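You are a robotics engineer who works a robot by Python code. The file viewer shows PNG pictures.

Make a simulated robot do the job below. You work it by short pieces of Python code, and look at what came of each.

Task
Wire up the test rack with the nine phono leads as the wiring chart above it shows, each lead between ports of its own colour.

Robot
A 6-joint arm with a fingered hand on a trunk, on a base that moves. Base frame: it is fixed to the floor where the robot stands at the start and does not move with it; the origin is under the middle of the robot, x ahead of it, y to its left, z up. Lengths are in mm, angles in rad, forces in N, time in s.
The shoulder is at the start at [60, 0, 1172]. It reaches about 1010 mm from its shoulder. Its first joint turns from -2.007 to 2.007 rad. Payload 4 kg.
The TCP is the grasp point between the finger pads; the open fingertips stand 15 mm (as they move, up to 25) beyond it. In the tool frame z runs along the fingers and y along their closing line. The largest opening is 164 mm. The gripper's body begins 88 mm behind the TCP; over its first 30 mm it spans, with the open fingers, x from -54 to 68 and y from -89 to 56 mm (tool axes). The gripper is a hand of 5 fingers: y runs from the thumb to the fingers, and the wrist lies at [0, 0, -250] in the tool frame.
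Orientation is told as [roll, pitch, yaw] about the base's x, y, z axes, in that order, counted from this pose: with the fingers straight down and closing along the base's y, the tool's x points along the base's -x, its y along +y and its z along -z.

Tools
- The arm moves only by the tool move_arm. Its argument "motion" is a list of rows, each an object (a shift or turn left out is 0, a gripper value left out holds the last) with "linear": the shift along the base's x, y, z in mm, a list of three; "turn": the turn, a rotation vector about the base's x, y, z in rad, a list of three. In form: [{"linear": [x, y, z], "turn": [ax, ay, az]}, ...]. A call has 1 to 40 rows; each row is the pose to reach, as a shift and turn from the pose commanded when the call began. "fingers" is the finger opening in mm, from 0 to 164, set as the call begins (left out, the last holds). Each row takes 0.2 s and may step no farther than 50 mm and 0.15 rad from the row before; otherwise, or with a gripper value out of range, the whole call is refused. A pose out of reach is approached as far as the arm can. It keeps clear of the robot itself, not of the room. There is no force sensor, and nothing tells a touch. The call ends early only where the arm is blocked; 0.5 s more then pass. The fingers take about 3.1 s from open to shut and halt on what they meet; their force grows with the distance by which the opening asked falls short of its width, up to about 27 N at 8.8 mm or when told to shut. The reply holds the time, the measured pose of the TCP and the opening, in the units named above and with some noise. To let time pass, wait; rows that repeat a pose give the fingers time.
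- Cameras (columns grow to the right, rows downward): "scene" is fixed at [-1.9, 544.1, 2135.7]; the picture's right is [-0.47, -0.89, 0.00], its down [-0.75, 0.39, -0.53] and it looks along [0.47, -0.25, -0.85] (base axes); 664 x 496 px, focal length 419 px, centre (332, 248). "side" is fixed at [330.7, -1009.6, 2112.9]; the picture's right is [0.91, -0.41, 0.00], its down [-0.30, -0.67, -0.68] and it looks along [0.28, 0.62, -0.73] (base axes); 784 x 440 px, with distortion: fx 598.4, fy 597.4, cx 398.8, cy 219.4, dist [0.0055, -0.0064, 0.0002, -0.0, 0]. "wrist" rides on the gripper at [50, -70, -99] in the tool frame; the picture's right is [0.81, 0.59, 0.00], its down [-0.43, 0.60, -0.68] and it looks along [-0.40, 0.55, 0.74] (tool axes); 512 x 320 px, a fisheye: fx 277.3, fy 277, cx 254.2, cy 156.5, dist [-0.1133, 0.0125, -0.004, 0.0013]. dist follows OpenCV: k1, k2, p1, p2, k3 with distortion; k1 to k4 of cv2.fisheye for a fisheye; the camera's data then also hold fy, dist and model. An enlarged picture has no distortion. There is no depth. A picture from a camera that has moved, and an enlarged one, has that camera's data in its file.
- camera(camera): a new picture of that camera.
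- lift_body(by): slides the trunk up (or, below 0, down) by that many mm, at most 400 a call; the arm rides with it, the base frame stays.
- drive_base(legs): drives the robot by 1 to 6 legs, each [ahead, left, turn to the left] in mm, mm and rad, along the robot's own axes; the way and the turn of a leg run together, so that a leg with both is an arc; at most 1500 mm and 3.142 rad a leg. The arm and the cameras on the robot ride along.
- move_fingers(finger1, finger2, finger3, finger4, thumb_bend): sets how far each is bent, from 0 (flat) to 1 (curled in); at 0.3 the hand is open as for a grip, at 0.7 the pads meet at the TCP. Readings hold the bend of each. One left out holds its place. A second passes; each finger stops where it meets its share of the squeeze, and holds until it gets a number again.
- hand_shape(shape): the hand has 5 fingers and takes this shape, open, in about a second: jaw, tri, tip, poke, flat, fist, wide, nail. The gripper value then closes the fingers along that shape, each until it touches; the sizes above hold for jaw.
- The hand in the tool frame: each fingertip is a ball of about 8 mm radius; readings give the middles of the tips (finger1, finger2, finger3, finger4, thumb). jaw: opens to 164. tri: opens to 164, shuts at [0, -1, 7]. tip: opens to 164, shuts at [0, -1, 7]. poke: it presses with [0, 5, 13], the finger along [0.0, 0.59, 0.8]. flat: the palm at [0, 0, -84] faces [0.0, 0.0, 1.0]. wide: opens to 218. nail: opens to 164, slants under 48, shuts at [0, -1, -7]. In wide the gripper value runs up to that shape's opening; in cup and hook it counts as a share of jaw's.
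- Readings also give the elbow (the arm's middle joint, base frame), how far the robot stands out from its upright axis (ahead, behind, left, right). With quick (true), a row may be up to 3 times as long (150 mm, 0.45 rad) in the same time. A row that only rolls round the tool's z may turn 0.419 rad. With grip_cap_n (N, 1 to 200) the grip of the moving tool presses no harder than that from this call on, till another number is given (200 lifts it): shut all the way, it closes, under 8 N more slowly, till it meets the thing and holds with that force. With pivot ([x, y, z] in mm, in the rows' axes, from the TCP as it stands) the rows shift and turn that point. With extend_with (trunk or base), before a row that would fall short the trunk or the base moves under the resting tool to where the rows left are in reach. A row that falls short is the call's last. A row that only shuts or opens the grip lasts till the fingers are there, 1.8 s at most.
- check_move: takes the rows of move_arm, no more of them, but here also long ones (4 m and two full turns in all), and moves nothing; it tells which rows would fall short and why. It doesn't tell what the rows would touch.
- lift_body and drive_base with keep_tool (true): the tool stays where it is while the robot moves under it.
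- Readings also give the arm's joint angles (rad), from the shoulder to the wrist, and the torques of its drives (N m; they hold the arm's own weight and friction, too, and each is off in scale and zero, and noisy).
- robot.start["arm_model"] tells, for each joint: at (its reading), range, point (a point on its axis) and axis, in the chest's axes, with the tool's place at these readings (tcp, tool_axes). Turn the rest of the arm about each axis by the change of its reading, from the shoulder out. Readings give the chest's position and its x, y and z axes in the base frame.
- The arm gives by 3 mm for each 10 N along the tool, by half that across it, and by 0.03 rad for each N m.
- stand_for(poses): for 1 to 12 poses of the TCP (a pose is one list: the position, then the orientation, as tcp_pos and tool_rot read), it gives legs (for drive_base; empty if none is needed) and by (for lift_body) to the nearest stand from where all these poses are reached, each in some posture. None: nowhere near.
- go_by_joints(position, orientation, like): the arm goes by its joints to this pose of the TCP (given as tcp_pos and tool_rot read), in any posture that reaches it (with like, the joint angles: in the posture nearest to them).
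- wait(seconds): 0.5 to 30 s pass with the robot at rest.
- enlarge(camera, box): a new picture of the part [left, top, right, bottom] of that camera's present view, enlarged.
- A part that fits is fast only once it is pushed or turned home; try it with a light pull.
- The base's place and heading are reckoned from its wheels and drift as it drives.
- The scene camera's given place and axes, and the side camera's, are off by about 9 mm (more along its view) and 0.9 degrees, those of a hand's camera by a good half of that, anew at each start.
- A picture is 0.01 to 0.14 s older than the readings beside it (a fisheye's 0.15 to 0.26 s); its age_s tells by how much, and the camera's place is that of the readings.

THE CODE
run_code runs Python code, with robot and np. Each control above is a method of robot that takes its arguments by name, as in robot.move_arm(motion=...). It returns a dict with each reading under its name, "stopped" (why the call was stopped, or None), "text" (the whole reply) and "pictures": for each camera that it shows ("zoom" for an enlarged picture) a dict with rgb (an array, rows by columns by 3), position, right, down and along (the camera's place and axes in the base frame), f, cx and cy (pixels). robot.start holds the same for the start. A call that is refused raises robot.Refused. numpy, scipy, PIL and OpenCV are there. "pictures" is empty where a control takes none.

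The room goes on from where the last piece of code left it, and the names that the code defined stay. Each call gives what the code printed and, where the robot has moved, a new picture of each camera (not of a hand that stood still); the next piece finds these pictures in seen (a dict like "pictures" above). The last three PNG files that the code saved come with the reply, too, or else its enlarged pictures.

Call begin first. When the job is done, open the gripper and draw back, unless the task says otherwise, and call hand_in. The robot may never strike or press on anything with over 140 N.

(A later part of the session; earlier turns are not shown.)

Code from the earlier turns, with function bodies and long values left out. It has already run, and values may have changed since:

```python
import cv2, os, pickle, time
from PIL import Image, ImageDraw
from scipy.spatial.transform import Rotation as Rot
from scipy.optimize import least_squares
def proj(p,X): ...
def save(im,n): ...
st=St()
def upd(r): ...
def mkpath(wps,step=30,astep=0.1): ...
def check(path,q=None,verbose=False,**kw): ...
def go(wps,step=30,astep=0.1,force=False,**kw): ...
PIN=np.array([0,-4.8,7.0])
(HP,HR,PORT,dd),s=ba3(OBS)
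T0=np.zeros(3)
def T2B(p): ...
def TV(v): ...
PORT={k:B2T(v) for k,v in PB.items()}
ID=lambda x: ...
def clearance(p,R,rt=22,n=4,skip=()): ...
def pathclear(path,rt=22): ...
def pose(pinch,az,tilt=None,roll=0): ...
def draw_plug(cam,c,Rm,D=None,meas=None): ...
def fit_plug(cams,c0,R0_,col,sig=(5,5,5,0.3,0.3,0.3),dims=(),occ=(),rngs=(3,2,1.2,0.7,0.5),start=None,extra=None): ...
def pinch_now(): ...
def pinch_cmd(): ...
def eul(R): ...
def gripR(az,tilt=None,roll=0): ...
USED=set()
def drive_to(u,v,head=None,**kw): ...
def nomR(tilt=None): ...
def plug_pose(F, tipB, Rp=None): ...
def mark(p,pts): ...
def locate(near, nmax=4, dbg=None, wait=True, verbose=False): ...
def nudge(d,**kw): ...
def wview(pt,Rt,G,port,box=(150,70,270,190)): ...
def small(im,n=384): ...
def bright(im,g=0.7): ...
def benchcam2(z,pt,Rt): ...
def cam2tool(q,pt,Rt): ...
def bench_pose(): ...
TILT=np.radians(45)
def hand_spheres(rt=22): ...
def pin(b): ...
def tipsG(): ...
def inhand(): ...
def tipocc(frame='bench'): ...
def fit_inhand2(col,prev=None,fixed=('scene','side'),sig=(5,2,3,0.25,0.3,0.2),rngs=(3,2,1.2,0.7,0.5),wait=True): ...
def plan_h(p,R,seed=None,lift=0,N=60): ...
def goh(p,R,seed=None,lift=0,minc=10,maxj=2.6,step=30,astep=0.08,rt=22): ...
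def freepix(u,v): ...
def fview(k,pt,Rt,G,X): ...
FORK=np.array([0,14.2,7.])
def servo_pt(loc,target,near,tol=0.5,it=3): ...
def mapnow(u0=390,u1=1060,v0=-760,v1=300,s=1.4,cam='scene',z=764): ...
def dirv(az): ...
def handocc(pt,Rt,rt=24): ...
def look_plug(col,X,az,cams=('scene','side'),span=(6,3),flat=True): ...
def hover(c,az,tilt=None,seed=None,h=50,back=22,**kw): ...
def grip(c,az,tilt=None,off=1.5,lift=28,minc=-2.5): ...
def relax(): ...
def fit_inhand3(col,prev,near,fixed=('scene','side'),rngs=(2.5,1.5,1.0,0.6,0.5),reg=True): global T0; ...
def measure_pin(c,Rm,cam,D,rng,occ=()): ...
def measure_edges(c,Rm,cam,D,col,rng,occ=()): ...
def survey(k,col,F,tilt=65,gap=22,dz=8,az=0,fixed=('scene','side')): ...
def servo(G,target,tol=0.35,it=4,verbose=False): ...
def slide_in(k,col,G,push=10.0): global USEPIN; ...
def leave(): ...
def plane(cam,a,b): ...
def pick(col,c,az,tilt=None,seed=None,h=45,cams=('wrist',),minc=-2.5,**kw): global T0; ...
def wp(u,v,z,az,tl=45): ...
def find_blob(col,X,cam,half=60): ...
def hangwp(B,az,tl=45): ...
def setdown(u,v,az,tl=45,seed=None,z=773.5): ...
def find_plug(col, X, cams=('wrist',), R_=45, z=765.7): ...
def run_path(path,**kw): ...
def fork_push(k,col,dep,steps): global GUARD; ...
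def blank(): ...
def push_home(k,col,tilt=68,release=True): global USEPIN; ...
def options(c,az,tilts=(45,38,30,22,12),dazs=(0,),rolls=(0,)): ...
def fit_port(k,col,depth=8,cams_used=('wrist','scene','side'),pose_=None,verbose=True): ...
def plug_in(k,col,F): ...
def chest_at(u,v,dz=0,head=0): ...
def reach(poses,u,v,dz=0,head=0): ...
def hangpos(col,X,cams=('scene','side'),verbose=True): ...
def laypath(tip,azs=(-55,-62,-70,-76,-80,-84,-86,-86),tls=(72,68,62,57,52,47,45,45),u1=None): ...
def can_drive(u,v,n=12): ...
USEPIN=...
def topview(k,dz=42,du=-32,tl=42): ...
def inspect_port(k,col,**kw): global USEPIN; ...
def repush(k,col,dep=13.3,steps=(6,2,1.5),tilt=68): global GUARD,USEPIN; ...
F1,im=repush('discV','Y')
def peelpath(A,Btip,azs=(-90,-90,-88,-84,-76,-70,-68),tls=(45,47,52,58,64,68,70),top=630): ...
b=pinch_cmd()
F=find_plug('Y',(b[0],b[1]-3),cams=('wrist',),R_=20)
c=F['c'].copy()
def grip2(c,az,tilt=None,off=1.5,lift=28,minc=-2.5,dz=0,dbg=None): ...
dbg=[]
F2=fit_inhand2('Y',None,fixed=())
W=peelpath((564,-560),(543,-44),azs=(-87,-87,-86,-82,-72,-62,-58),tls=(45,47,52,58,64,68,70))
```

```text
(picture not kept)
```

```python
blank()
go([wp(570,-85,1335,-60,68),wp(625,-80,1365,-60,70)],step=14);print(st.q)
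r=drive_to(135,178);upd(robot.wait(seconds=1.0));print(pinch_now(),tipsG())
L=laypath((703,72),azs=(-70,-80,-86,-88,-88,-88,-88,-86),tls=(68,65,60,56,52,47,45,45),u1=716)
W0=[wp(716,32,1340,-68,68),wp(716,32,1290,-70,68)]
print(check(mkpath(W0+L)))
go(W0,step=14,astep=0.06);upd(robot.wait(seconds=1.5))
X,im=hangpos('Y',pinch_now()+[-10,45,-474]);save(im,'d.png')
```

```text
[-0.2  -0.07  0.    1.88 -1.29  1.2  -1.44]
base [136.93 176.85   0.63] 0.015
[ 721.28   64.4  1364.5 ] [-10.6 -11.8   9.1  10.8 -11.4   9.1]
(array([ 0.7 ,  1.11,  0.  ,  1.2 , -1.2 ,  0.59, -1.36]), np.float64(2.526492796314164e-15), np.float64(0.15410113017096405), np.float64(0.07073439948687943))
hanging plug [714.9  93.4 815.8] res 0.4
at 1018 s; pictures: scene, wrist, side, d.png
```

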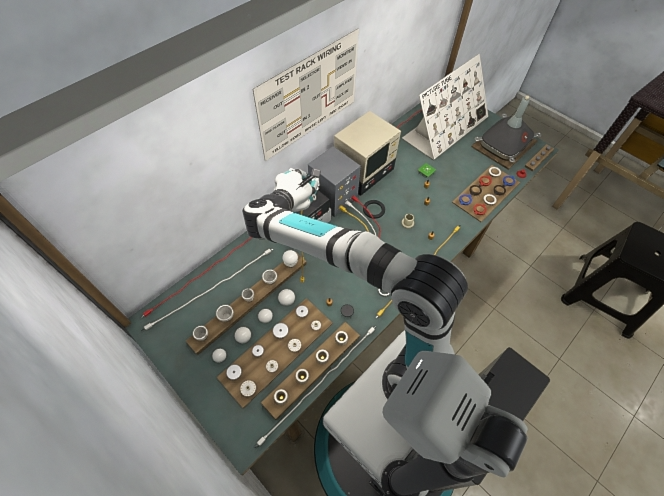

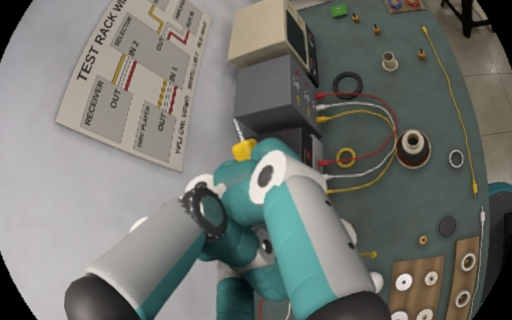

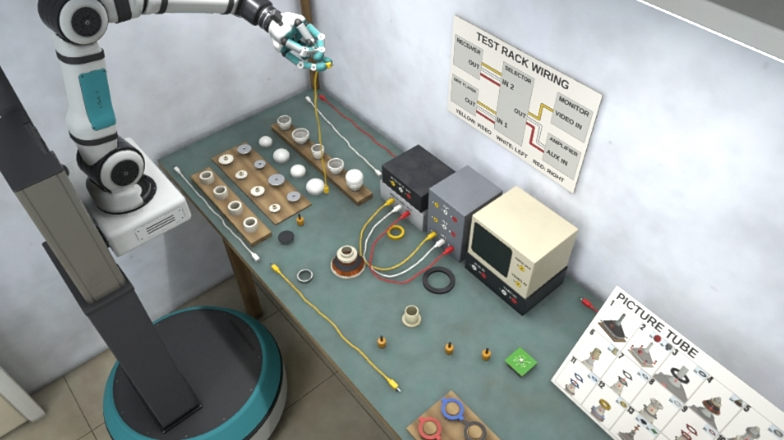

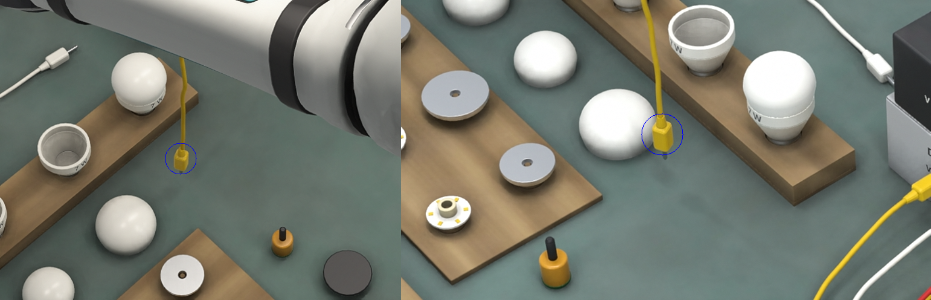

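```python
blank()
def lay_and_shift(L,vport,vbase):
    go([(L[0][0]+TV([0,0,12]),L[0][1])],step=8);go(L[:3],step=12);go(L[3:5]+[wp(725,-280,1040,-82,48)],step=18)
    q,mm,ee=can_drive(70,-150);assert mm>0.05 and ee<0.01,(q,mm,ee)
    drive_to(70,-150,keep_tool=True)
    go([wp(745,min(-280,vport-10),990,-48,50)],step=15,astep=0.07)
    q,mm,ee=can_drive(52,vbase);assert mm>0.05 and ee<0.01,(q,mm,ee)
    drive_to(52,vbase,keep_tool=True);print(tipsG())
lay_and_shift(L,-250,-480)
k='in2V';P=PORT[k]
go([wp(765,P[1]-10,P[2]+72,-22,54),wp(785,P[1],P[2]+36,0,60)],step=15,astep=0.07)
F=fit_inhand2('Y',None,fixed=())
F=survey(k,'Y',F,dz=15);save(F['img'],'d.png')
```

```text
base [  70.23 -152.94    0.63] 0.007
base [  52.89 -478.72    0.63] 0.013
[-10.6 -11.8   9.1   9.6 -11.1   9.1]
 wrist only: tip [33.16 -2.77  2.28] [-3.67 -5.75  3.37] 33 30
in hand: centre-mid [ 2.18 -1.65 -3.05] tip [33.16 -2.77  2.28] yaw,pitch(down+),roll [-3.67 -5.75  3.37] n [33] 30
ports 4 drift [-4.58 -0.34 -0.2 ] | centre-mid [ 3.05 -0.11 -6.36] tip [34.05 -1.26 -1.13] ypr [-3.74 -5.5  -3.59] n [33, 26, 32] 67
at 1052 s; pictures: scene, wrist, side, d.png
```

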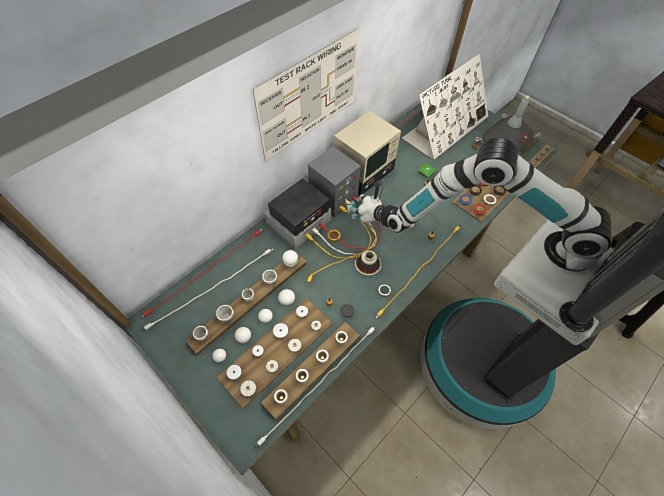

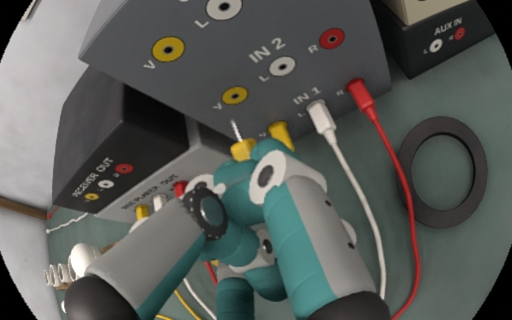

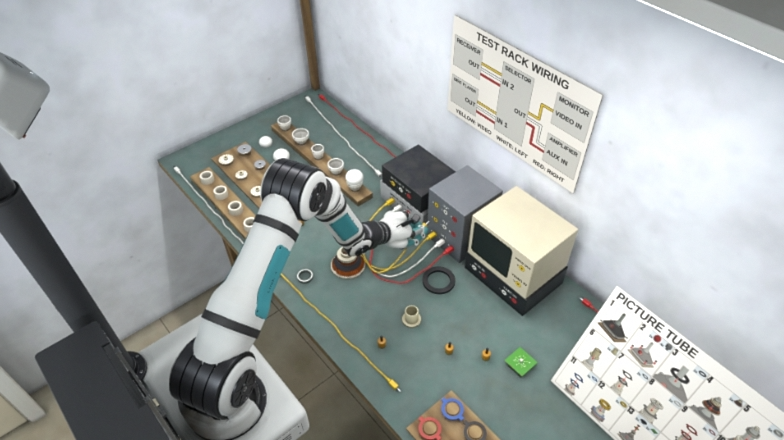

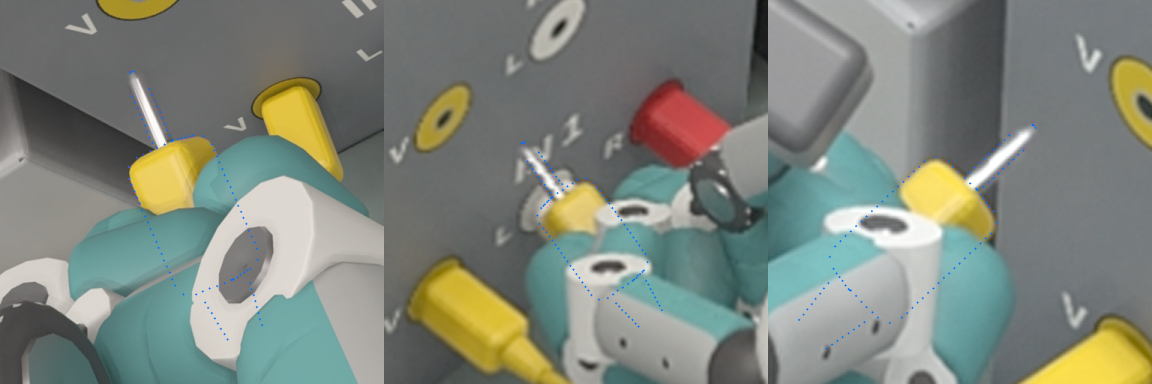

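```python
blank()
def rereg(near):
    global T0
    pt,Rt,n=locate(near);p0,R0_=bench_pose();dl=pt+Rt@PIN-(p0+R0_@PIN)
    if n>=1: T0=T0-TV(dl)*(0.8 if n>=2 else 0.6)
    return dl,n
print(rereg(P))
def push_home(k,col,tilt=68,release=True,guess=7):
    global USEPIN
    USEPIN=False
    try:
        if release:
            pin(0.605);upd(robot.wait(seconds=0.6));nudge([-18 if guess>5.5 else -22,0,2],step=8)
        Fq=fit_port(k,col,guess,('wrist',));ims=[small(Fq['img'],256)];dep=Fq['depth'];save(ims[0],'d.png')
        assert dep>2.8 and Fq['good']>22,'plug is not in'
        tg=Fq['c']+Fq['R']@[-21.5,0,0];tg[1:]=0.3*tg[1:]+0.7*PORT[k][1:];tg[2]+=0.5
        R=gripR(0,np.radians(tilt));p=T2B(tg+[-2,0,2])-R@FORK;cl=clearance(T2B(tg)-R@FORK,R,22);assert cl[0][1]>2,cl
        pin(0.615);go([(p,R)],astep=0.06,step=10)
        servo_pt(FORK,tg,PORT[k])
        for b_ in (0.64,0.66): pin(b_)
        if dep<6.5: nudge([7.3-dep,0,0.3],step=2)
        Fq=fork_push(k,col,dep,(8,3,2,2,2,2));ims.append(small(Fq['img'],256))
        pin(0.605);upd(robot.wait(seconds=0.5));nudge([-6,0,2],step=6)
        Fq=fit_port(k,col,12,('wrist',));ims.append(small(Fq['img'],256))
        if Fq['depth']>12.6: USED.add(k);print('HOME',k)
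        return Fq,np.hstack(ims)
    finally: USEPIN=True
def plug_in(k,col,F):
    q,e,m,mj=check(mkpath([plug_pose(F,PORT[k]+[-12,0,0]),plug_pose(F,PORT[k]+[10,0,0])]));assert m>0.08,(q,m)
    Fq,im=slide_in(k,col,F);im=cv2.resize(im,(768,256),interpolation=cv2.INTER_AREA);save(im,'d.png')
    assert Fq['depth']>3.4,'not in'
    Fq,im2=push_home(k,col,guess=7 if Fq['depth']>5.5 else 5);save(np.hstack([im,im2[:,512:]]),'d.png');return Fq
Fq=plug_in(k,'Y',F)
```

```text
(array([-1.34, -0.17, -0.03]), 4)
servo ports 3 err [-0.7  -0.16  0.18]
tip shift in picture [-0.42 -0.32 -0.22] 28
in2V depth 7.0 ypr [ 2. -0. -1.] 13 / 14
hand-model tip [ 8.19 -0.82  0.05] [-12.2 -13.2   9.3   9.9 -12.3   9. ]
in2V depth 7.0 ypr [ 2. -0. -6.] 49 / 52
in2V depth 7.9 ypr [ 3. -0. -9.] 39 / 40
  pushed 8 fork [-37.45  -0.41   0.06] [-10.4 -15.5   7.    9.9 -14.4   7. ] j1,j6 [3.08 2.63]
in2V depth 14.1 ypr [  1.   0. -10.] 34 / 35
  pushed 11 fork [-33.86  -0.63  -0.84] [ -9.4 -11.4   6.1   8.9 -10.5   6.9] j1,j6 [2.54 3.1 ]
in2V depth 13.7 ypr [ 1. -0. -9.] 54 / 55
HOME in2V
at 1077 s; pictures: scene, wrist, side, d.png
```

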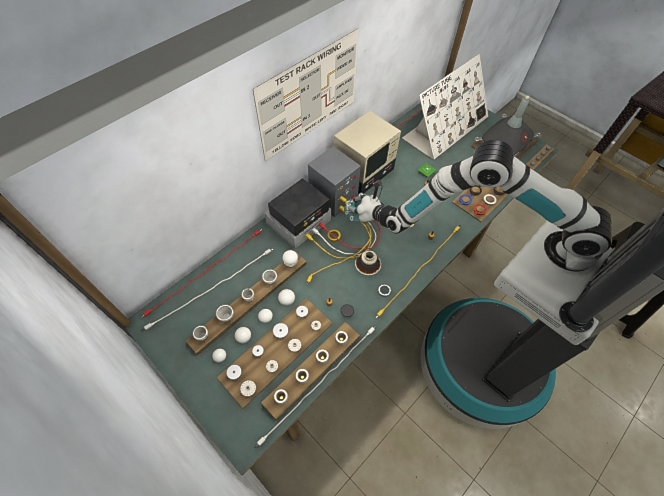

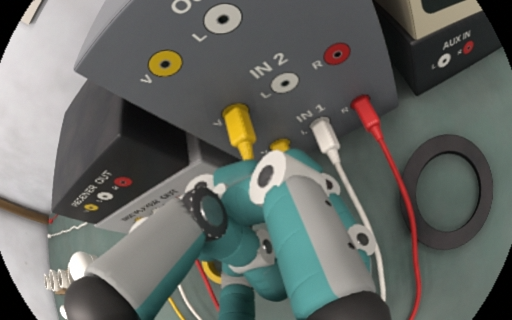

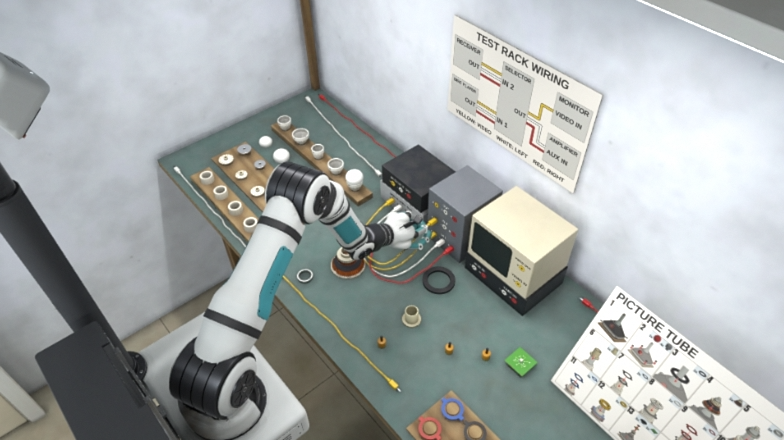

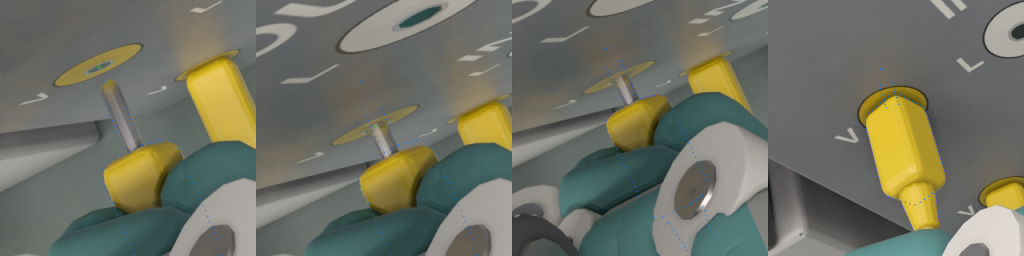

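```python
blank()
def grip(c,az,tilt=None,off=3.0,lift=28,minc=-2.5):
    d=dirv(az);b=c-off*d;a=TILT if tilt is None else tilt
    cl=[x for x in clearance(*pose(b+[0,0,4.5],az,tilt),26) if x[0]!='table'];assert cl[0][1]>minc,cl
    if abs(st.r['bend'][1]-0.605)>0.012 or abs(st.r['bend'][2]-0.605)>0.012: pin(0.605)
    go([pose(b+[0,0,22],az,tilt)],step=20);go([pose(b+[0,0,4.5+4.9*np.sin(a)],az,tilt)],step=6)
    pin(0.625);go([pose(b+[0,0,4.3],az,tilt)],step=6)
    for b_ in (0.64,0.655,0.67): pin(b_)
    upd(robot.wait(seconds=2));t1=tipsG()
    go([pose(b+[0,0,8],az,tilt)],step=3);t=tipsG()
    if max(-t[1],-t[4])>14.5: pin(0.675);upd(robot.wait(seconds=1));print('tightened')
    go([pose(b+[0,0,lift],az,tilt)],step=10)
    t=tipsG();print('tips',t1,'->',t,'gap',round(float(np.linalg.norm(st.tips[1]-st.tips[2])),1))
leave();go([wp(720,-270,960,-5,55)],step=25)
r=drive_to(52,-320)
goh(*wp(704,-10,900,90),seed=[-0.3,1.1,0,1.3,-1.9,-0.8,-2.2]);print(st.q)
F=find_plug('Y',(712,62),cams=('wrist',),R_=45)
c=F['c'].copy();c[2]=765.7;options(c,F['az'],tilts=(45,));save(F['img'],'d.png')
```

```text
base [  51.28 -317.26    0.47] 0.008
[-0.22  0.9   0.    1.49 -2.06 -0.9  -2.11]
coarse 0.99 [712.5  57.5 765.7] 114
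plug [713.89  56.02 765.83] ypr [115.85  -1.65  -2.41] [87] 77
45 0 0 [('cupboard', -2.8), ('bulb', 2.2)] [(array([-0.3 ,  1.48,  0.69,  0.83,  1.24,  1.03]), 0.17)]
at 1090 s; pictures: scene, wrist, side, d.png
```

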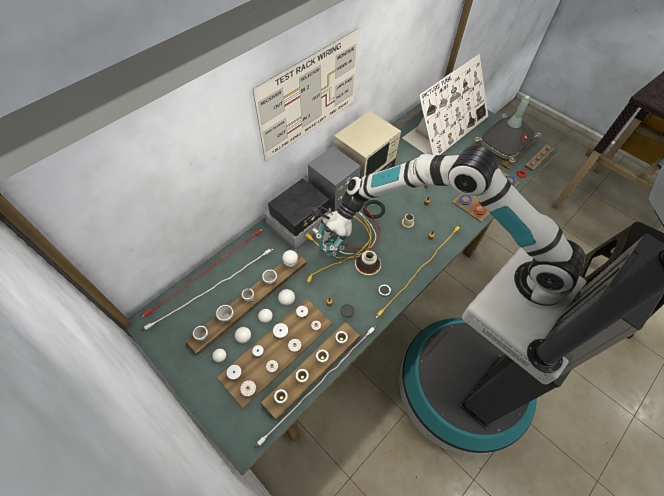

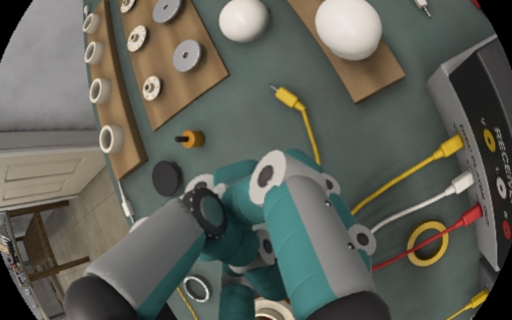

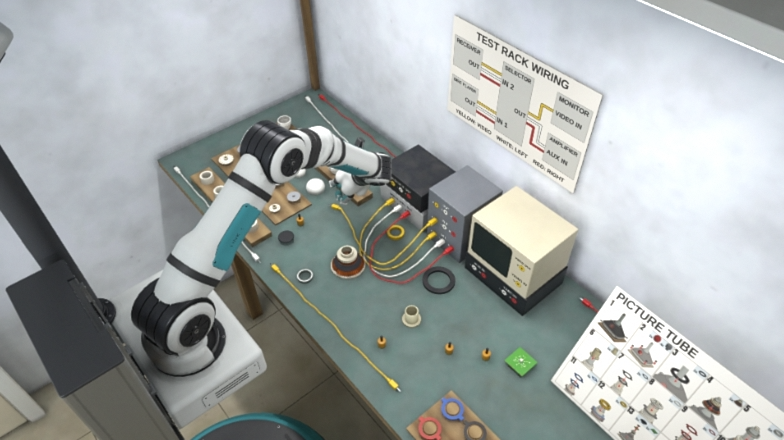

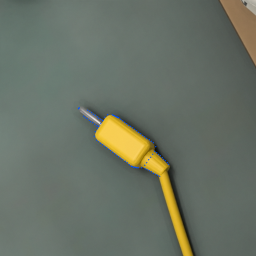

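```python
blank()
options(c,F['az'],tilts=(45,),dazs=(-10,-15,-20))
az=F['az'];ah=az-np.radians(15)
hover(c,ah,h=48);upd(robot.wait(seconds=0.5))
Fw=look_plug('Y',c,az,('wrist',),span=(2,2));c=Fw['c'].copy();c[2]=765.7
grip(c,ah,off=2.5)
F=fit_inhand2('Y',None,fixed=());save(np.hstack([Fw['img'],small(F['img'],256)]),'d.png')
```

```text
45 -10 0 [('cupboard', 2.9), ('bulb', 9.8)] [(array([-0.3 ,  1.36,  0.94,  0.95,  1.06,  1.02]), 0.35)]
45 -15 0 [('cupboard', 6.7), ('bulb', 13.6)] [(array([-0.3 ,  1.32,  1.04,  1.01,  0.98,  1.01]), 0.44)]
45 -20 0 [('cupboard', 11.3), ('bulb', 16.8)] [(array([-0.3 ,  1.28,  1.13,  1.08,  0.9 ,  1.  ]), 0.51)]
plug [712.54  56.86 765.89] ypr [116.66   0.07  -1.78] [59] 55
tightened
tips [-11.4 -16.7   8.1  11.2 -16.2   8.6] -> [-13.4 -10.7  10.4  12.3 -11.2   7.7] gap 25.8
 wrist only: tip [34.46 -4.35  4.81] [-4.29 -3.61  3.47] 38 38
in hand: centre-mid [ 3.1  -3.    0.03] tip [34.46 -4.35  4.81] yaw,pitch(down+),roll [-4.29 -3.61  3.47] n [38] 38
at 1104 s; pictures: scene, wrist, side, d.png
```

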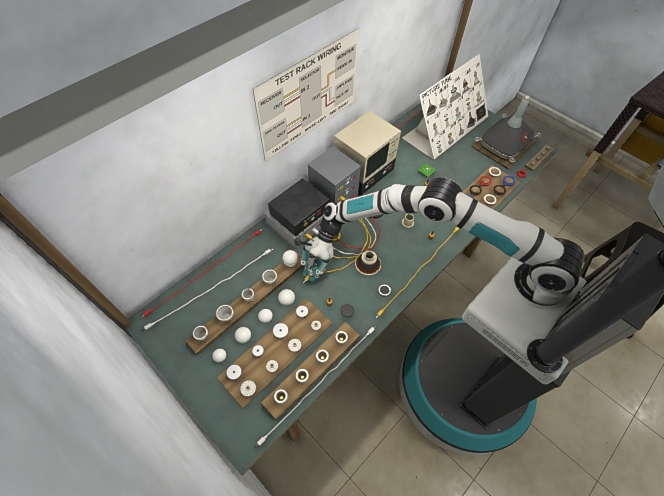

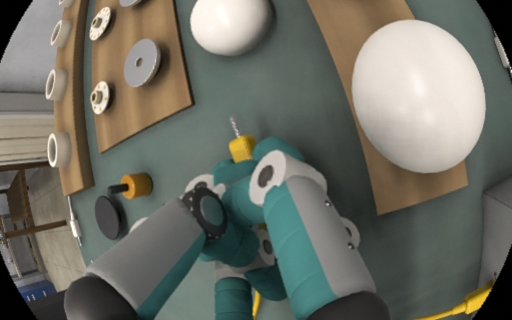

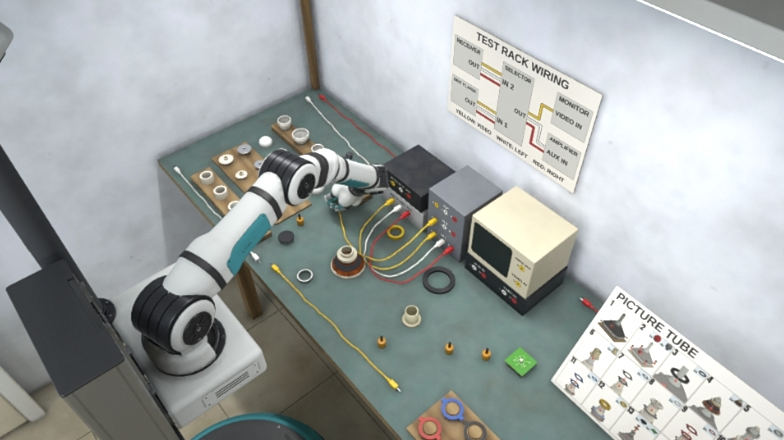

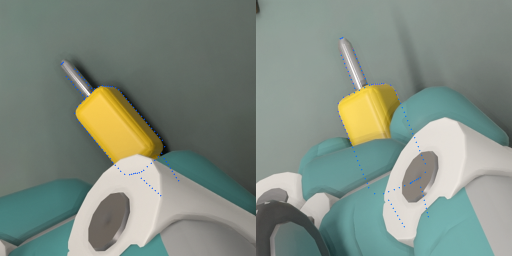

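```python
blank()
k='recV';P=PORT[k]
go([wp(712,35,830,90),wp(715,15,880,70)],step=15,astep=0.07)
goh(*wp(760,P[1]+5,P[2]+55,5,55),seed=[-0.45,1,0,1.6,-2.3,0.6,-0.5],step=15,astep=0.06);print(st.q,tipsG())
go([wp(783,P[1],P[2]+36,0,60)],step=15,astep=0.07);print(rereg(P))
F=fit_inhand2('Y',None,fixed=())
F=survey(k,'Y',F,dz=15);save(F['img'],'d.png')
```

```text
[-0.48  0.73  0.    1.87 -2.39  0.49 -0.44] [-13.4 -10.7  10.4  12.3 -11.2   7.7]
(array([ 2.47, -0.11,  0.42]), 3)
 wrist only: tip [34.35 -4.97  6.13] [-4.89 -4.92  5.8 ] 38 33
in hand: centre-mid [ 3.05 -3.36  0.77] tip [34.35 -4.97  6.13] yaw,pitch(down+),roll [-4.89 -4.92  5.8 ] n [38] 33
ports 3 drift [ 0.02 -0.86 -0.41] | centre-mid [ 3.96 -1.71 -2.95] tip [35.29 -1.16 -2.54] ypr [ 0.01  6.27 -5.87] n [37, 31, 34] 70
at 1116 s; pictures: scene, wrist, side, d.png
```

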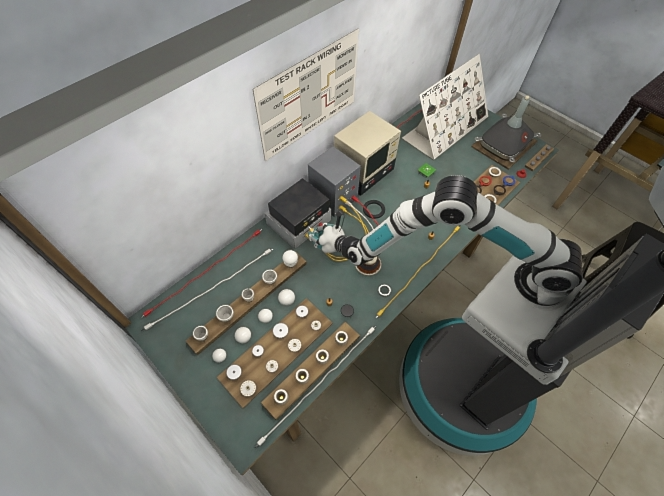

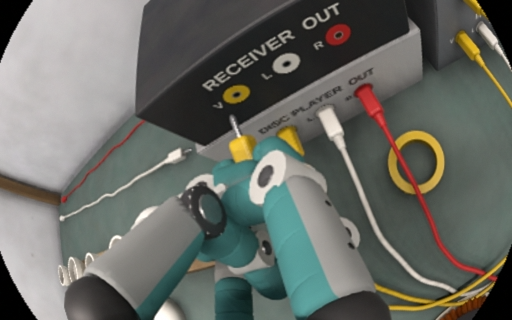

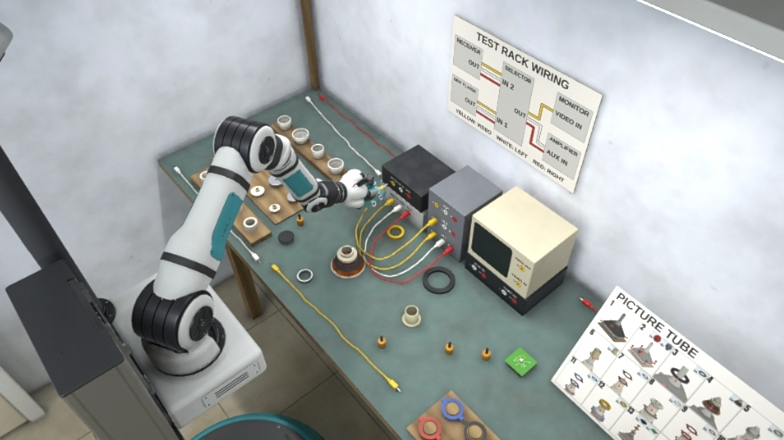

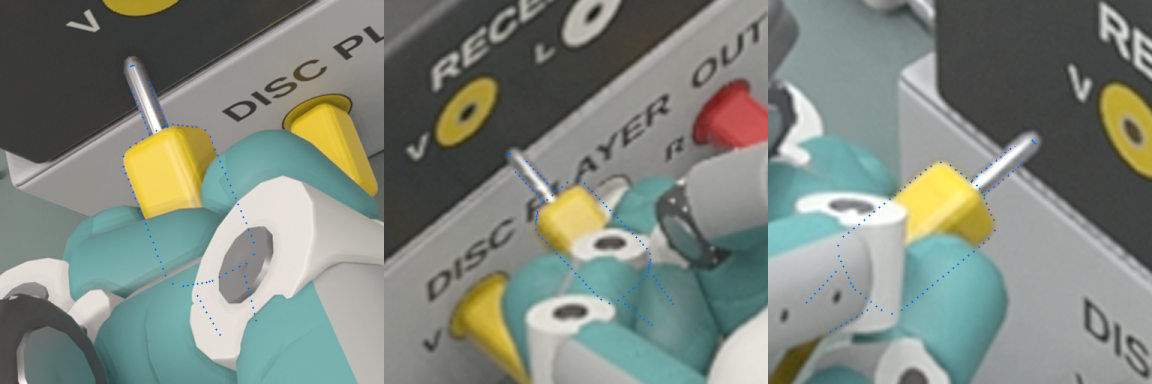

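```python
blank()
def refit(F,col,show=True):
    Rn=nomR();mid=0.5*(st.tips[1]+st.tips[2]);c0=mid+Rn@np.array([5,0,-4]);occ=handocc(np.zeros(3),np.eye(3),18);sig=(6,2,2.5,0.25,0.3,0.2)
    base=np.r_[Rn.T@(F['c']-c0),Rot.from_matrix(Rn.T@F['R']).as_rotvec()];res=[]
    for dp in (0,-0.07,0.07,-0.14):
        for dy in (0,-0.04):
            G=fit_plug(F['cams'],c0,Rn,col,sig=sig,occ=occ,rngs=(1.2,0.8,0.6,0.5),start=base+np.r_[0,0,0,0,dp,dy]);G['tip']=G['c']+G['R']@[25.4,0,0];res.append(G)
            if show: print(dp,dy,Rn.T@(G['tip']-PIN),eul(Rn.T@G['R']),G['good'],G['n'])
    G=max(res,key=lambda g:g['good']);G['cams']=F['cams']
    G['img']=np.hstack([small(bright(draw_plug(c_,G['c'],G['R'],meas=m)),512) for c_,m in zip(G['cams'],G['M'])]);return G
G=refit(F,'Y');save(G['img'],'d.png')
```

```text
0 0 [35.33 -1.14 -2.71] [ -0.8    6.14 -11.71] 57 103
0 -0.04 [35.31 -1.12 -2.71] [ -0.65   6.12 -10.83] 60 104
-0.07 0 [35.33 -1.12 -2.72] [ -0.78   6.2  -11.88] 59 103
-0.07 -0.04 [35.3  -1.12 -2.73] [ -0.69   6.33 -11.88] 58 103
0.07 0 [35.33 -1.12 -2.67] [ -0.69   5.91 -11.15] 58 104
0.07 -0.04 [35.33 -1.1  -2.66] [ -0.61   5.87 -10.82] 60 104
-0.14 0 [35.33 -1.14 -2.7 ] [ -0.79   6.18 -11.96] 58 103
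-0.14 -0.04 [35.3  -1.11 -2.7 ] [ -0.58   6.11 -10.47] 58 104
at 1116 s; pictures: d.png
```

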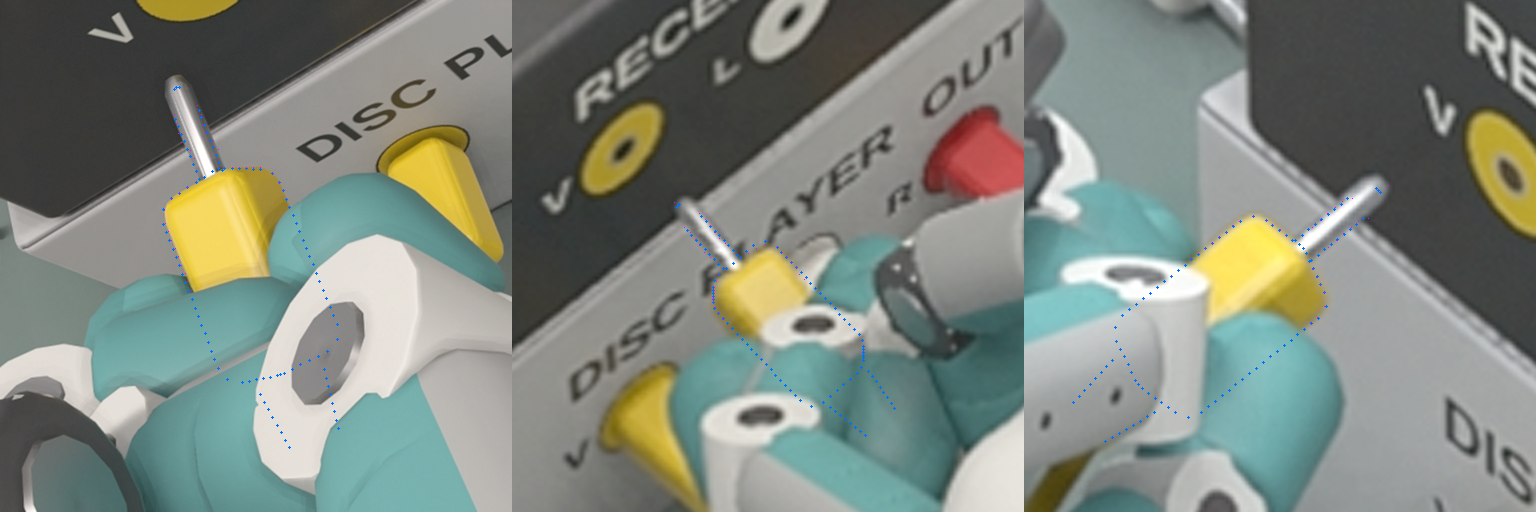

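```python
blank()
F=survey(k,'Y',F,dz=30,gap=16);G=refit(F,'Y');save(G['img'],'d.png')
```

```text
ports 3 drift [-0.46 -0.41  0.33] | centre-mid [ 5.07 -0.75 -5.1 ] tip [35.52 -4.01  4.12] ypr [ -8.88 -13.75  -5.05] n [38, 31, 36] 62
0 0 [35.65 -3.72  3.8 ] [ -8.3  -13.54  -8.54] 62 102
0 -0.04 [35.65 -3.65  3.76] [ -8.04 -13.32  -8.6 ] 61 104
-0.07 0 [35.65 -3.76  3.86] [ -8.38 -13.65  -8.34] 59 102
-0.07 -0.04 [35.54 -4.02  4.15] [ -9.13 -14.33  -8.3 ] 62 105
0.07 0 [35.54 -4.05  4.22] [ -9.26 -14.59  -7.74] 62 104
0.07 -0.04 [35.53 -4.97  2.08] [-11.96  -9.29  -7.55] 43 95
-0.14 0 [35.67 -3.66  3.73] [ -8.09 -13.22  -9.1 ] 63 104
-0.14 -0.04 [35.66 -3.68  3.77] [ -8.13 -13.35  -8.74] 62 105
at 1118 s; pictures: scene, wrist, side, d.png
```

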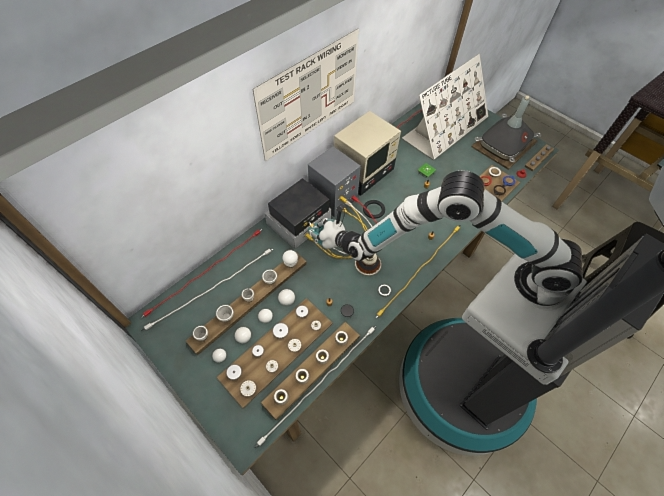

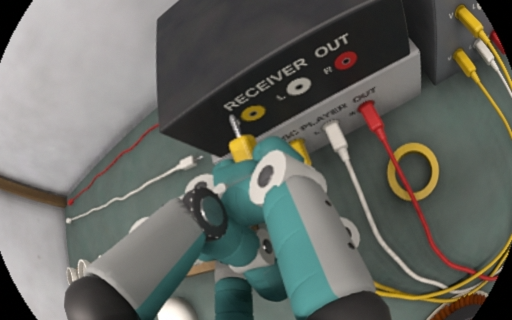

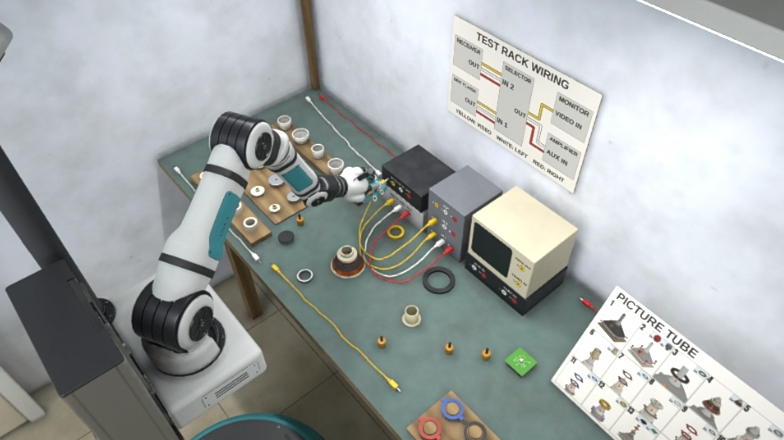

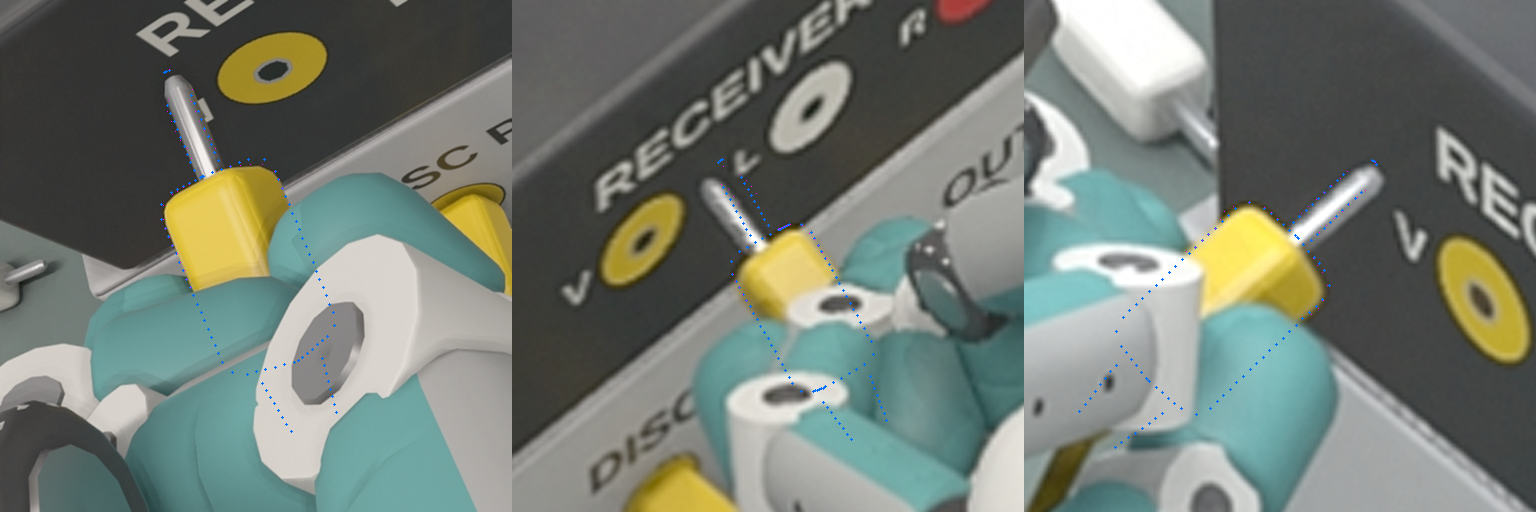

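```python
blank()
cams=F['cams'];Rn=nomR()
px=[(174.5,77),(196.5,180),(353,169)]
s=least_squares(lambda x:np.concatenate([proj(c_,x)[0]-p for c_,p in zip(cams,px)]),F['tip']);print('tip by hand',Rn.T@(s.x-PIN),s.fun)
tipm=s.x
px2=[(206,170),(243,244),(277,235)]
def f2(x):
    d=Rn@Rot.from_rotvec([0,x[0],x[1]]).as_matrix()[:,0];r=[]
    for c_,p in zip(cams,px2):
        a,b=proj(c_,np.array([tipm,tipm-13*d]));e=(b-a)/np.linalg.norm(b-a);r.append(e[0]*(p[1]-a[1])-e[1]*(p[0]-a[0]))
    return r
s2=least_squares(f2,[0,0]);print('pitch,yaw by hand',np.degrees(s2.x),s2.fun)
G0=dict(F);G0['R']=Rn@Rot.from_rotvec([0,*s2.x]).as_matrix();G0['tip']=tipm;G0['c']=tipm-25.4*G0['R'][:,0]
F=survey(k,'Y',G0,dz=12,gap=62);save(F['img'],'d.png')
```

```text
tip by hand [35.78 -2.13 -0.44] [-1.91  1.98 -1.93 -4.53 -0.52  3.52]
pitch,yaw by hand [-2.23 -5.66] [ 0.27 -0.07 -0.23]
ports 2 drift [-0.05 -0.45  0.11] | centre-mid [ 3.27 -2.99 -0.14] tip [34.71 -3.99  3.3 ] ypr [-3.51 -0.59  1.85] n [38, 19, 37] 74
at 1119 s; pictures: scene, wrist, side, d.png
```

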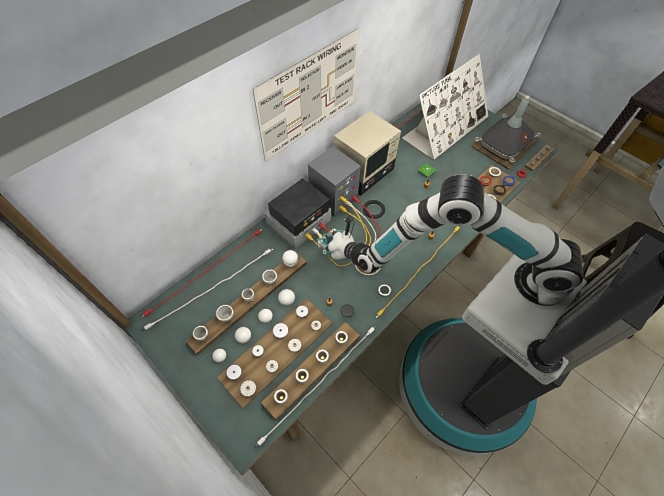

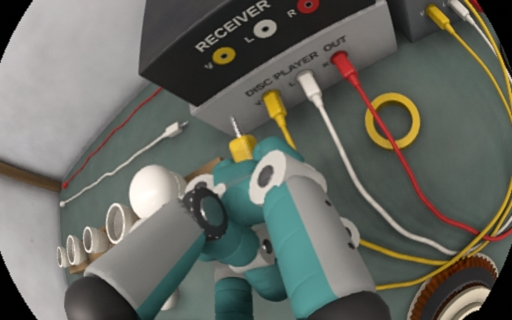

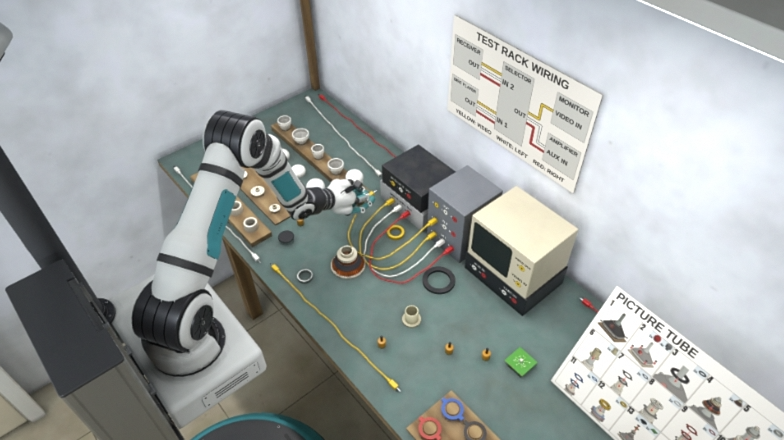

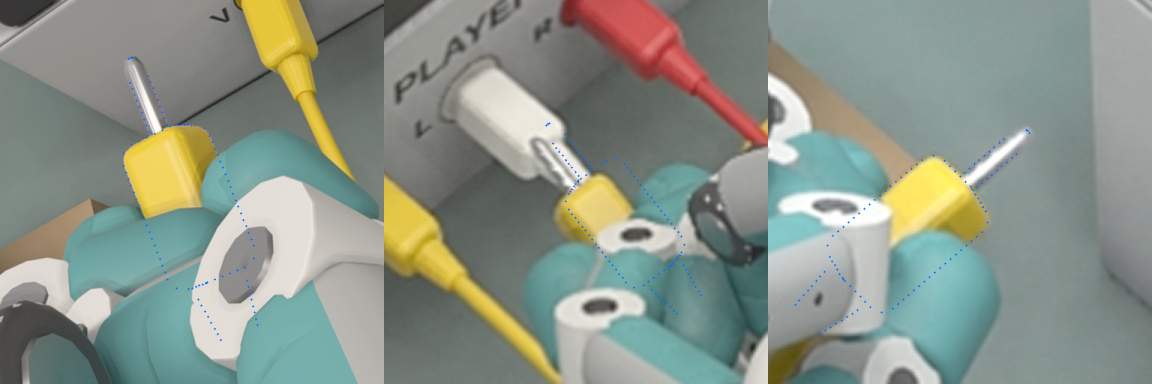

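```python
blank()
def depthfit(F,col,ts=(0,2,4,6,-2,-4),show=True):
    Rn=nomR();mid=0.5*(st.tips[1]+st.tips[2]);c0=mid+Rn@np.array([5,0,-4]);occ=handocc(np.zeros(3),np.eye(3),18);sig=(6,2,3.5,0.25,0.3,0.2)
    base=np.r_[Rn.T@(F['c']-c0),Rot.from_matrix(Rn.T@F['R']).as_rotvec()];res=[];ray_=Rn.T@(F['c']-HP);ray_/=np.linalg.norm(ray_)
    for t in ts:
        G=fit_plug(F['cams'],c0,Rn,col,sig=sig,occ=occ,rngs=(1.3,0.9,0.6,0.5),start=base+np.r_[ray_*t,0,0,0]);G['tip']=G['c']+G['R']@[25.4,0,0];res.append(G)
        if show: print(t,Rn.T@(G['tip']-PIN),eul(Rn.T@G['R']),G['good'],[len(m) for m in G['M']])
    G=max(res,key=lambda g:g['good']);G['cams']=F['cams']
    G['img']=np.hstack([small(bright(draw_plug(c_,G['c'],G['R'],meas=m)),512) for c_,m in zip(G['cams'],G['M'])]);return G
G=depthfit(F,'Y');save(G['img'],'d.png')
```

```text
0 [34.68 -3.98  3.27] [-3.41 -0.4   1.7 ] 74 [38, 19, 37]
2 [34.69 -3.97  3.35] [-3.43 -0.67  1.76] 72 [38, 19, 37]
4 [35.63 -1.98 -1.53] [-3.12  1.68 -4.75] 63 [38, 27, 37]
6 [35.39 -1.54 -2.51] [-2.84  4.58  5.63] 59 [37, 32, 37]
-2 [34.67 -3.97  3.29] [-3.36 -0.37  1.64] 68 [36, 19, 37]
-4 [34.22 -4.88  5.22] [-3.42 -1.07  2.56] 72 [38, 19, 37]
at 1119 s; pictures: d.png
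```

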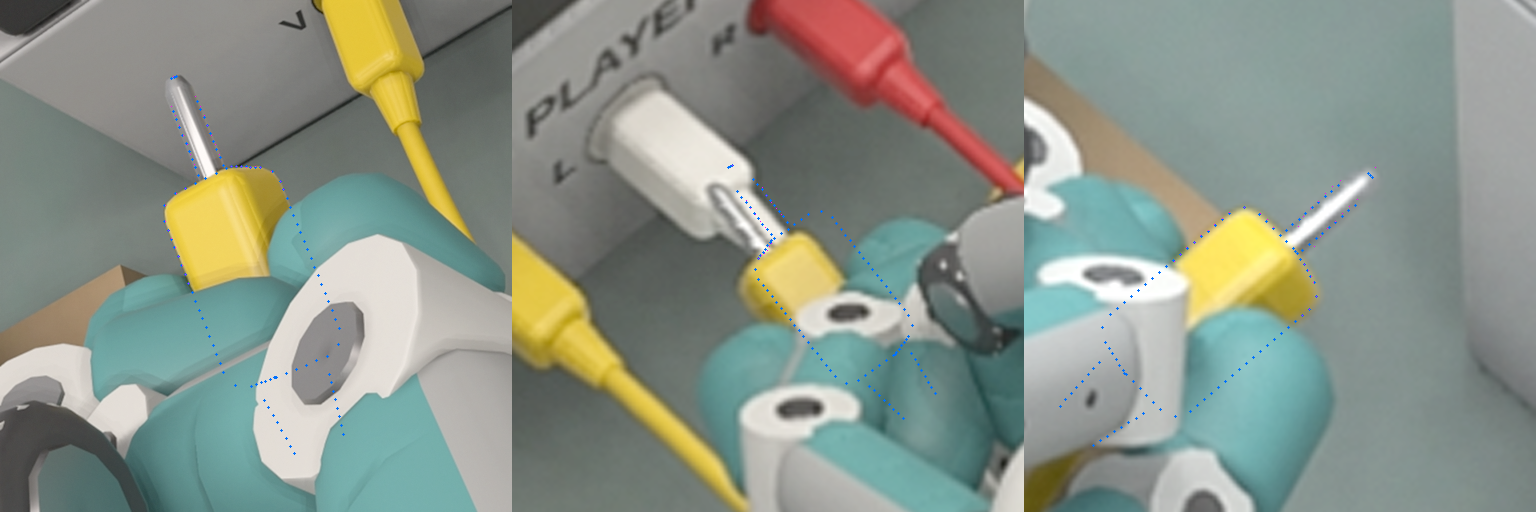

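```python
blank()
def mkG(F,tip,yaw,pitch,roll=0):
    Rn=nomR();G=dict(F);G['R']=Rn@Rot.from_euler('ZYX',[yaw,pitch,roll],degrees=True).as_matrix();G['tip']=PIN+Rn@np.array(tip,float);G['c']=G['tip']-25.4*G['R'][:,0]
    G['img']=np.hstack([small(bright(draw_plug(c_,G['c'],G['R'])),384) for c_ in G['cams']]);return G
G=mkG(F,(35.7,-1.9,-1.2),-3.4,0.5,-2);print(eul(nomR().T@G['R']))
Image.fromarray(G['img']).save('g.png')
Fq=plug_in(k,'Y',G)
```

```text
[-3.4  0.5 -2. ]
servo ports 3 err [-0.05 -0.15 -0.13]
tip shift in picture [-0.07 -0.04 -0.04] 34
recV depth 3.5 ypr [ 0. -0.  6.] 6 / 7
hand-model tip [10.21 -0.37  0.16] [-11.6 -10.7   9.7  10.4 -11.3   7.6]
recV depth 3.2 ypr [ 1. -1. -2.] 51 / 55
recV depth 3.5 ypr [  4.   0. -29.] 17 / 19
  pushed 8 fork [-30.38  -1.43   1.94] [-6.1 -9.2  3.7  4.7 -8.9  3. ] j1,j6 [-0.11  0.65]
recV depth 9.8 ypr [-6.  2. 29.] 8 / 13
  pushed 11 fork [-27.97  -0.28  -1.24] [-13.3 -13.6   6.7   9.8 -11.9   6.2] j1,j6 [-0.64  2.21]
recV depth 14.8 ypr [ 3. -0.  7.] 10 / 15
  pushed 13 fork [-28.5   -0.49   4.18] [-11.7  -4.7   3.6  10.8 -16.9   9.1] j1,j6 [0.73 1.43]
recV depth 18.3 ypr [ -1.  -0. -18.] 6 / 19
HOME recV
at 1147 s; pictures: scene, wrist, side, g.png, d.png
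```

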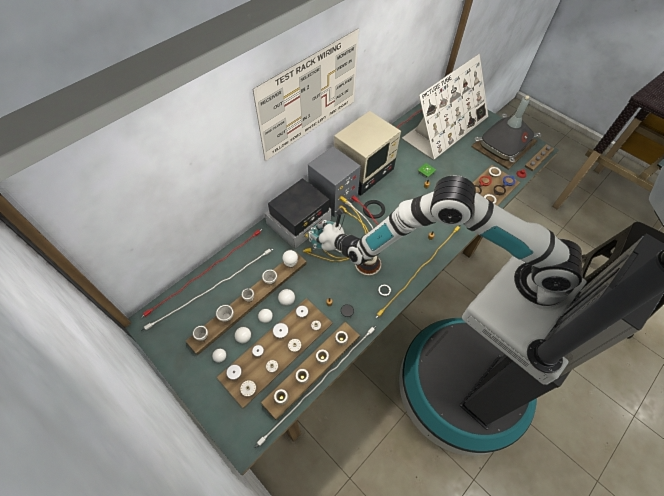

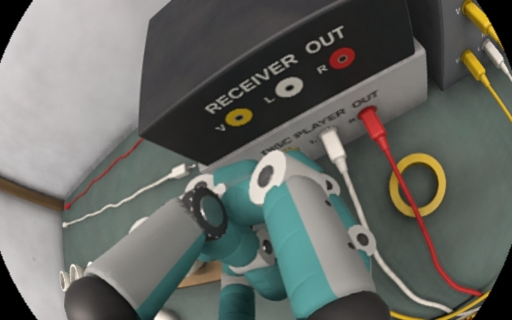

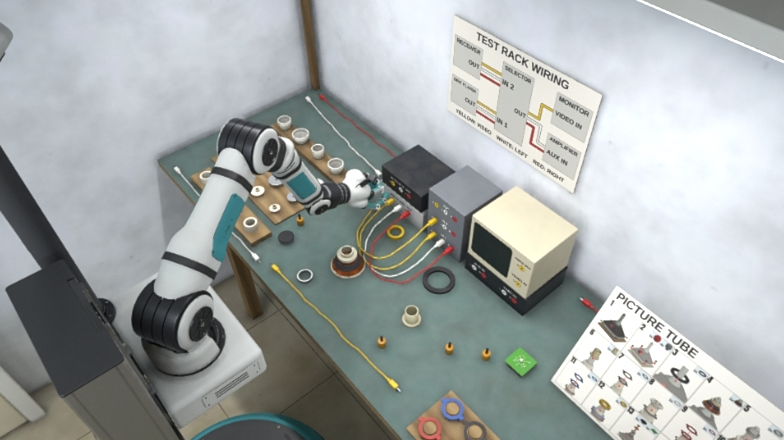

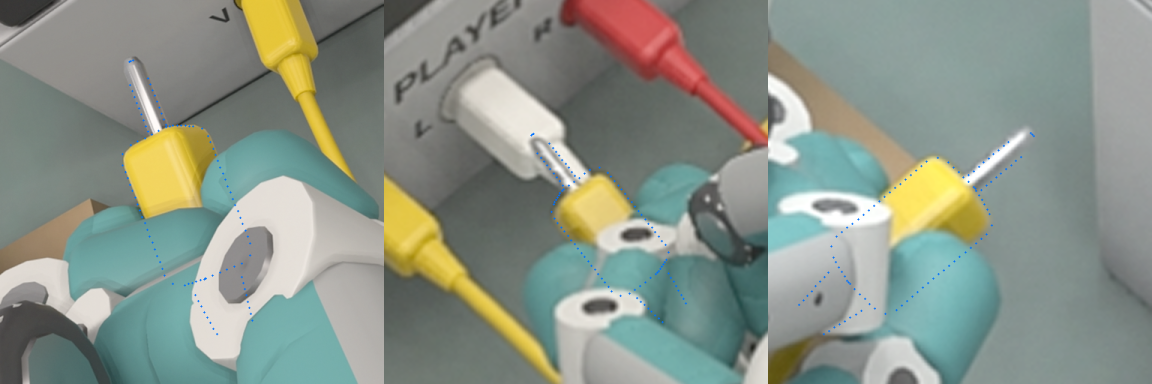

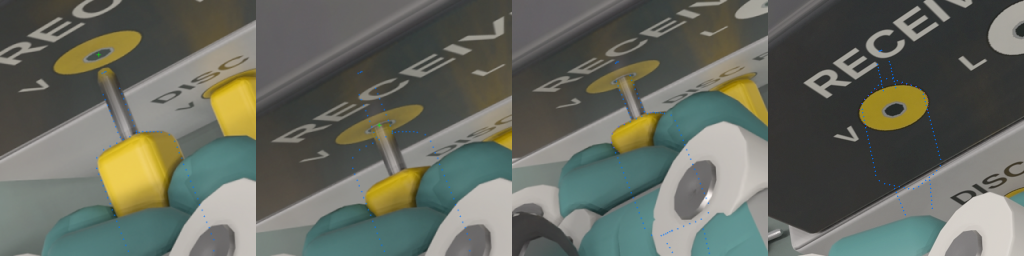

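```python
blank()
USED.discard('recV');print(USED)
leave();go([wp(720,-60,960,-5,50)],step=25)
a=mapnow(600,900,-350,150,2.2);b=mapnow(600,900,-350,150,2.2,cam='side')
save(np.vstack([a,b]),'d.png')
```

```text
{'in2V', 'in1L', 'discL', 'in1R', 'in1V', 'discV', 'discR'}
at 1150 s; pictures: scene, wrist, side, d.png
```

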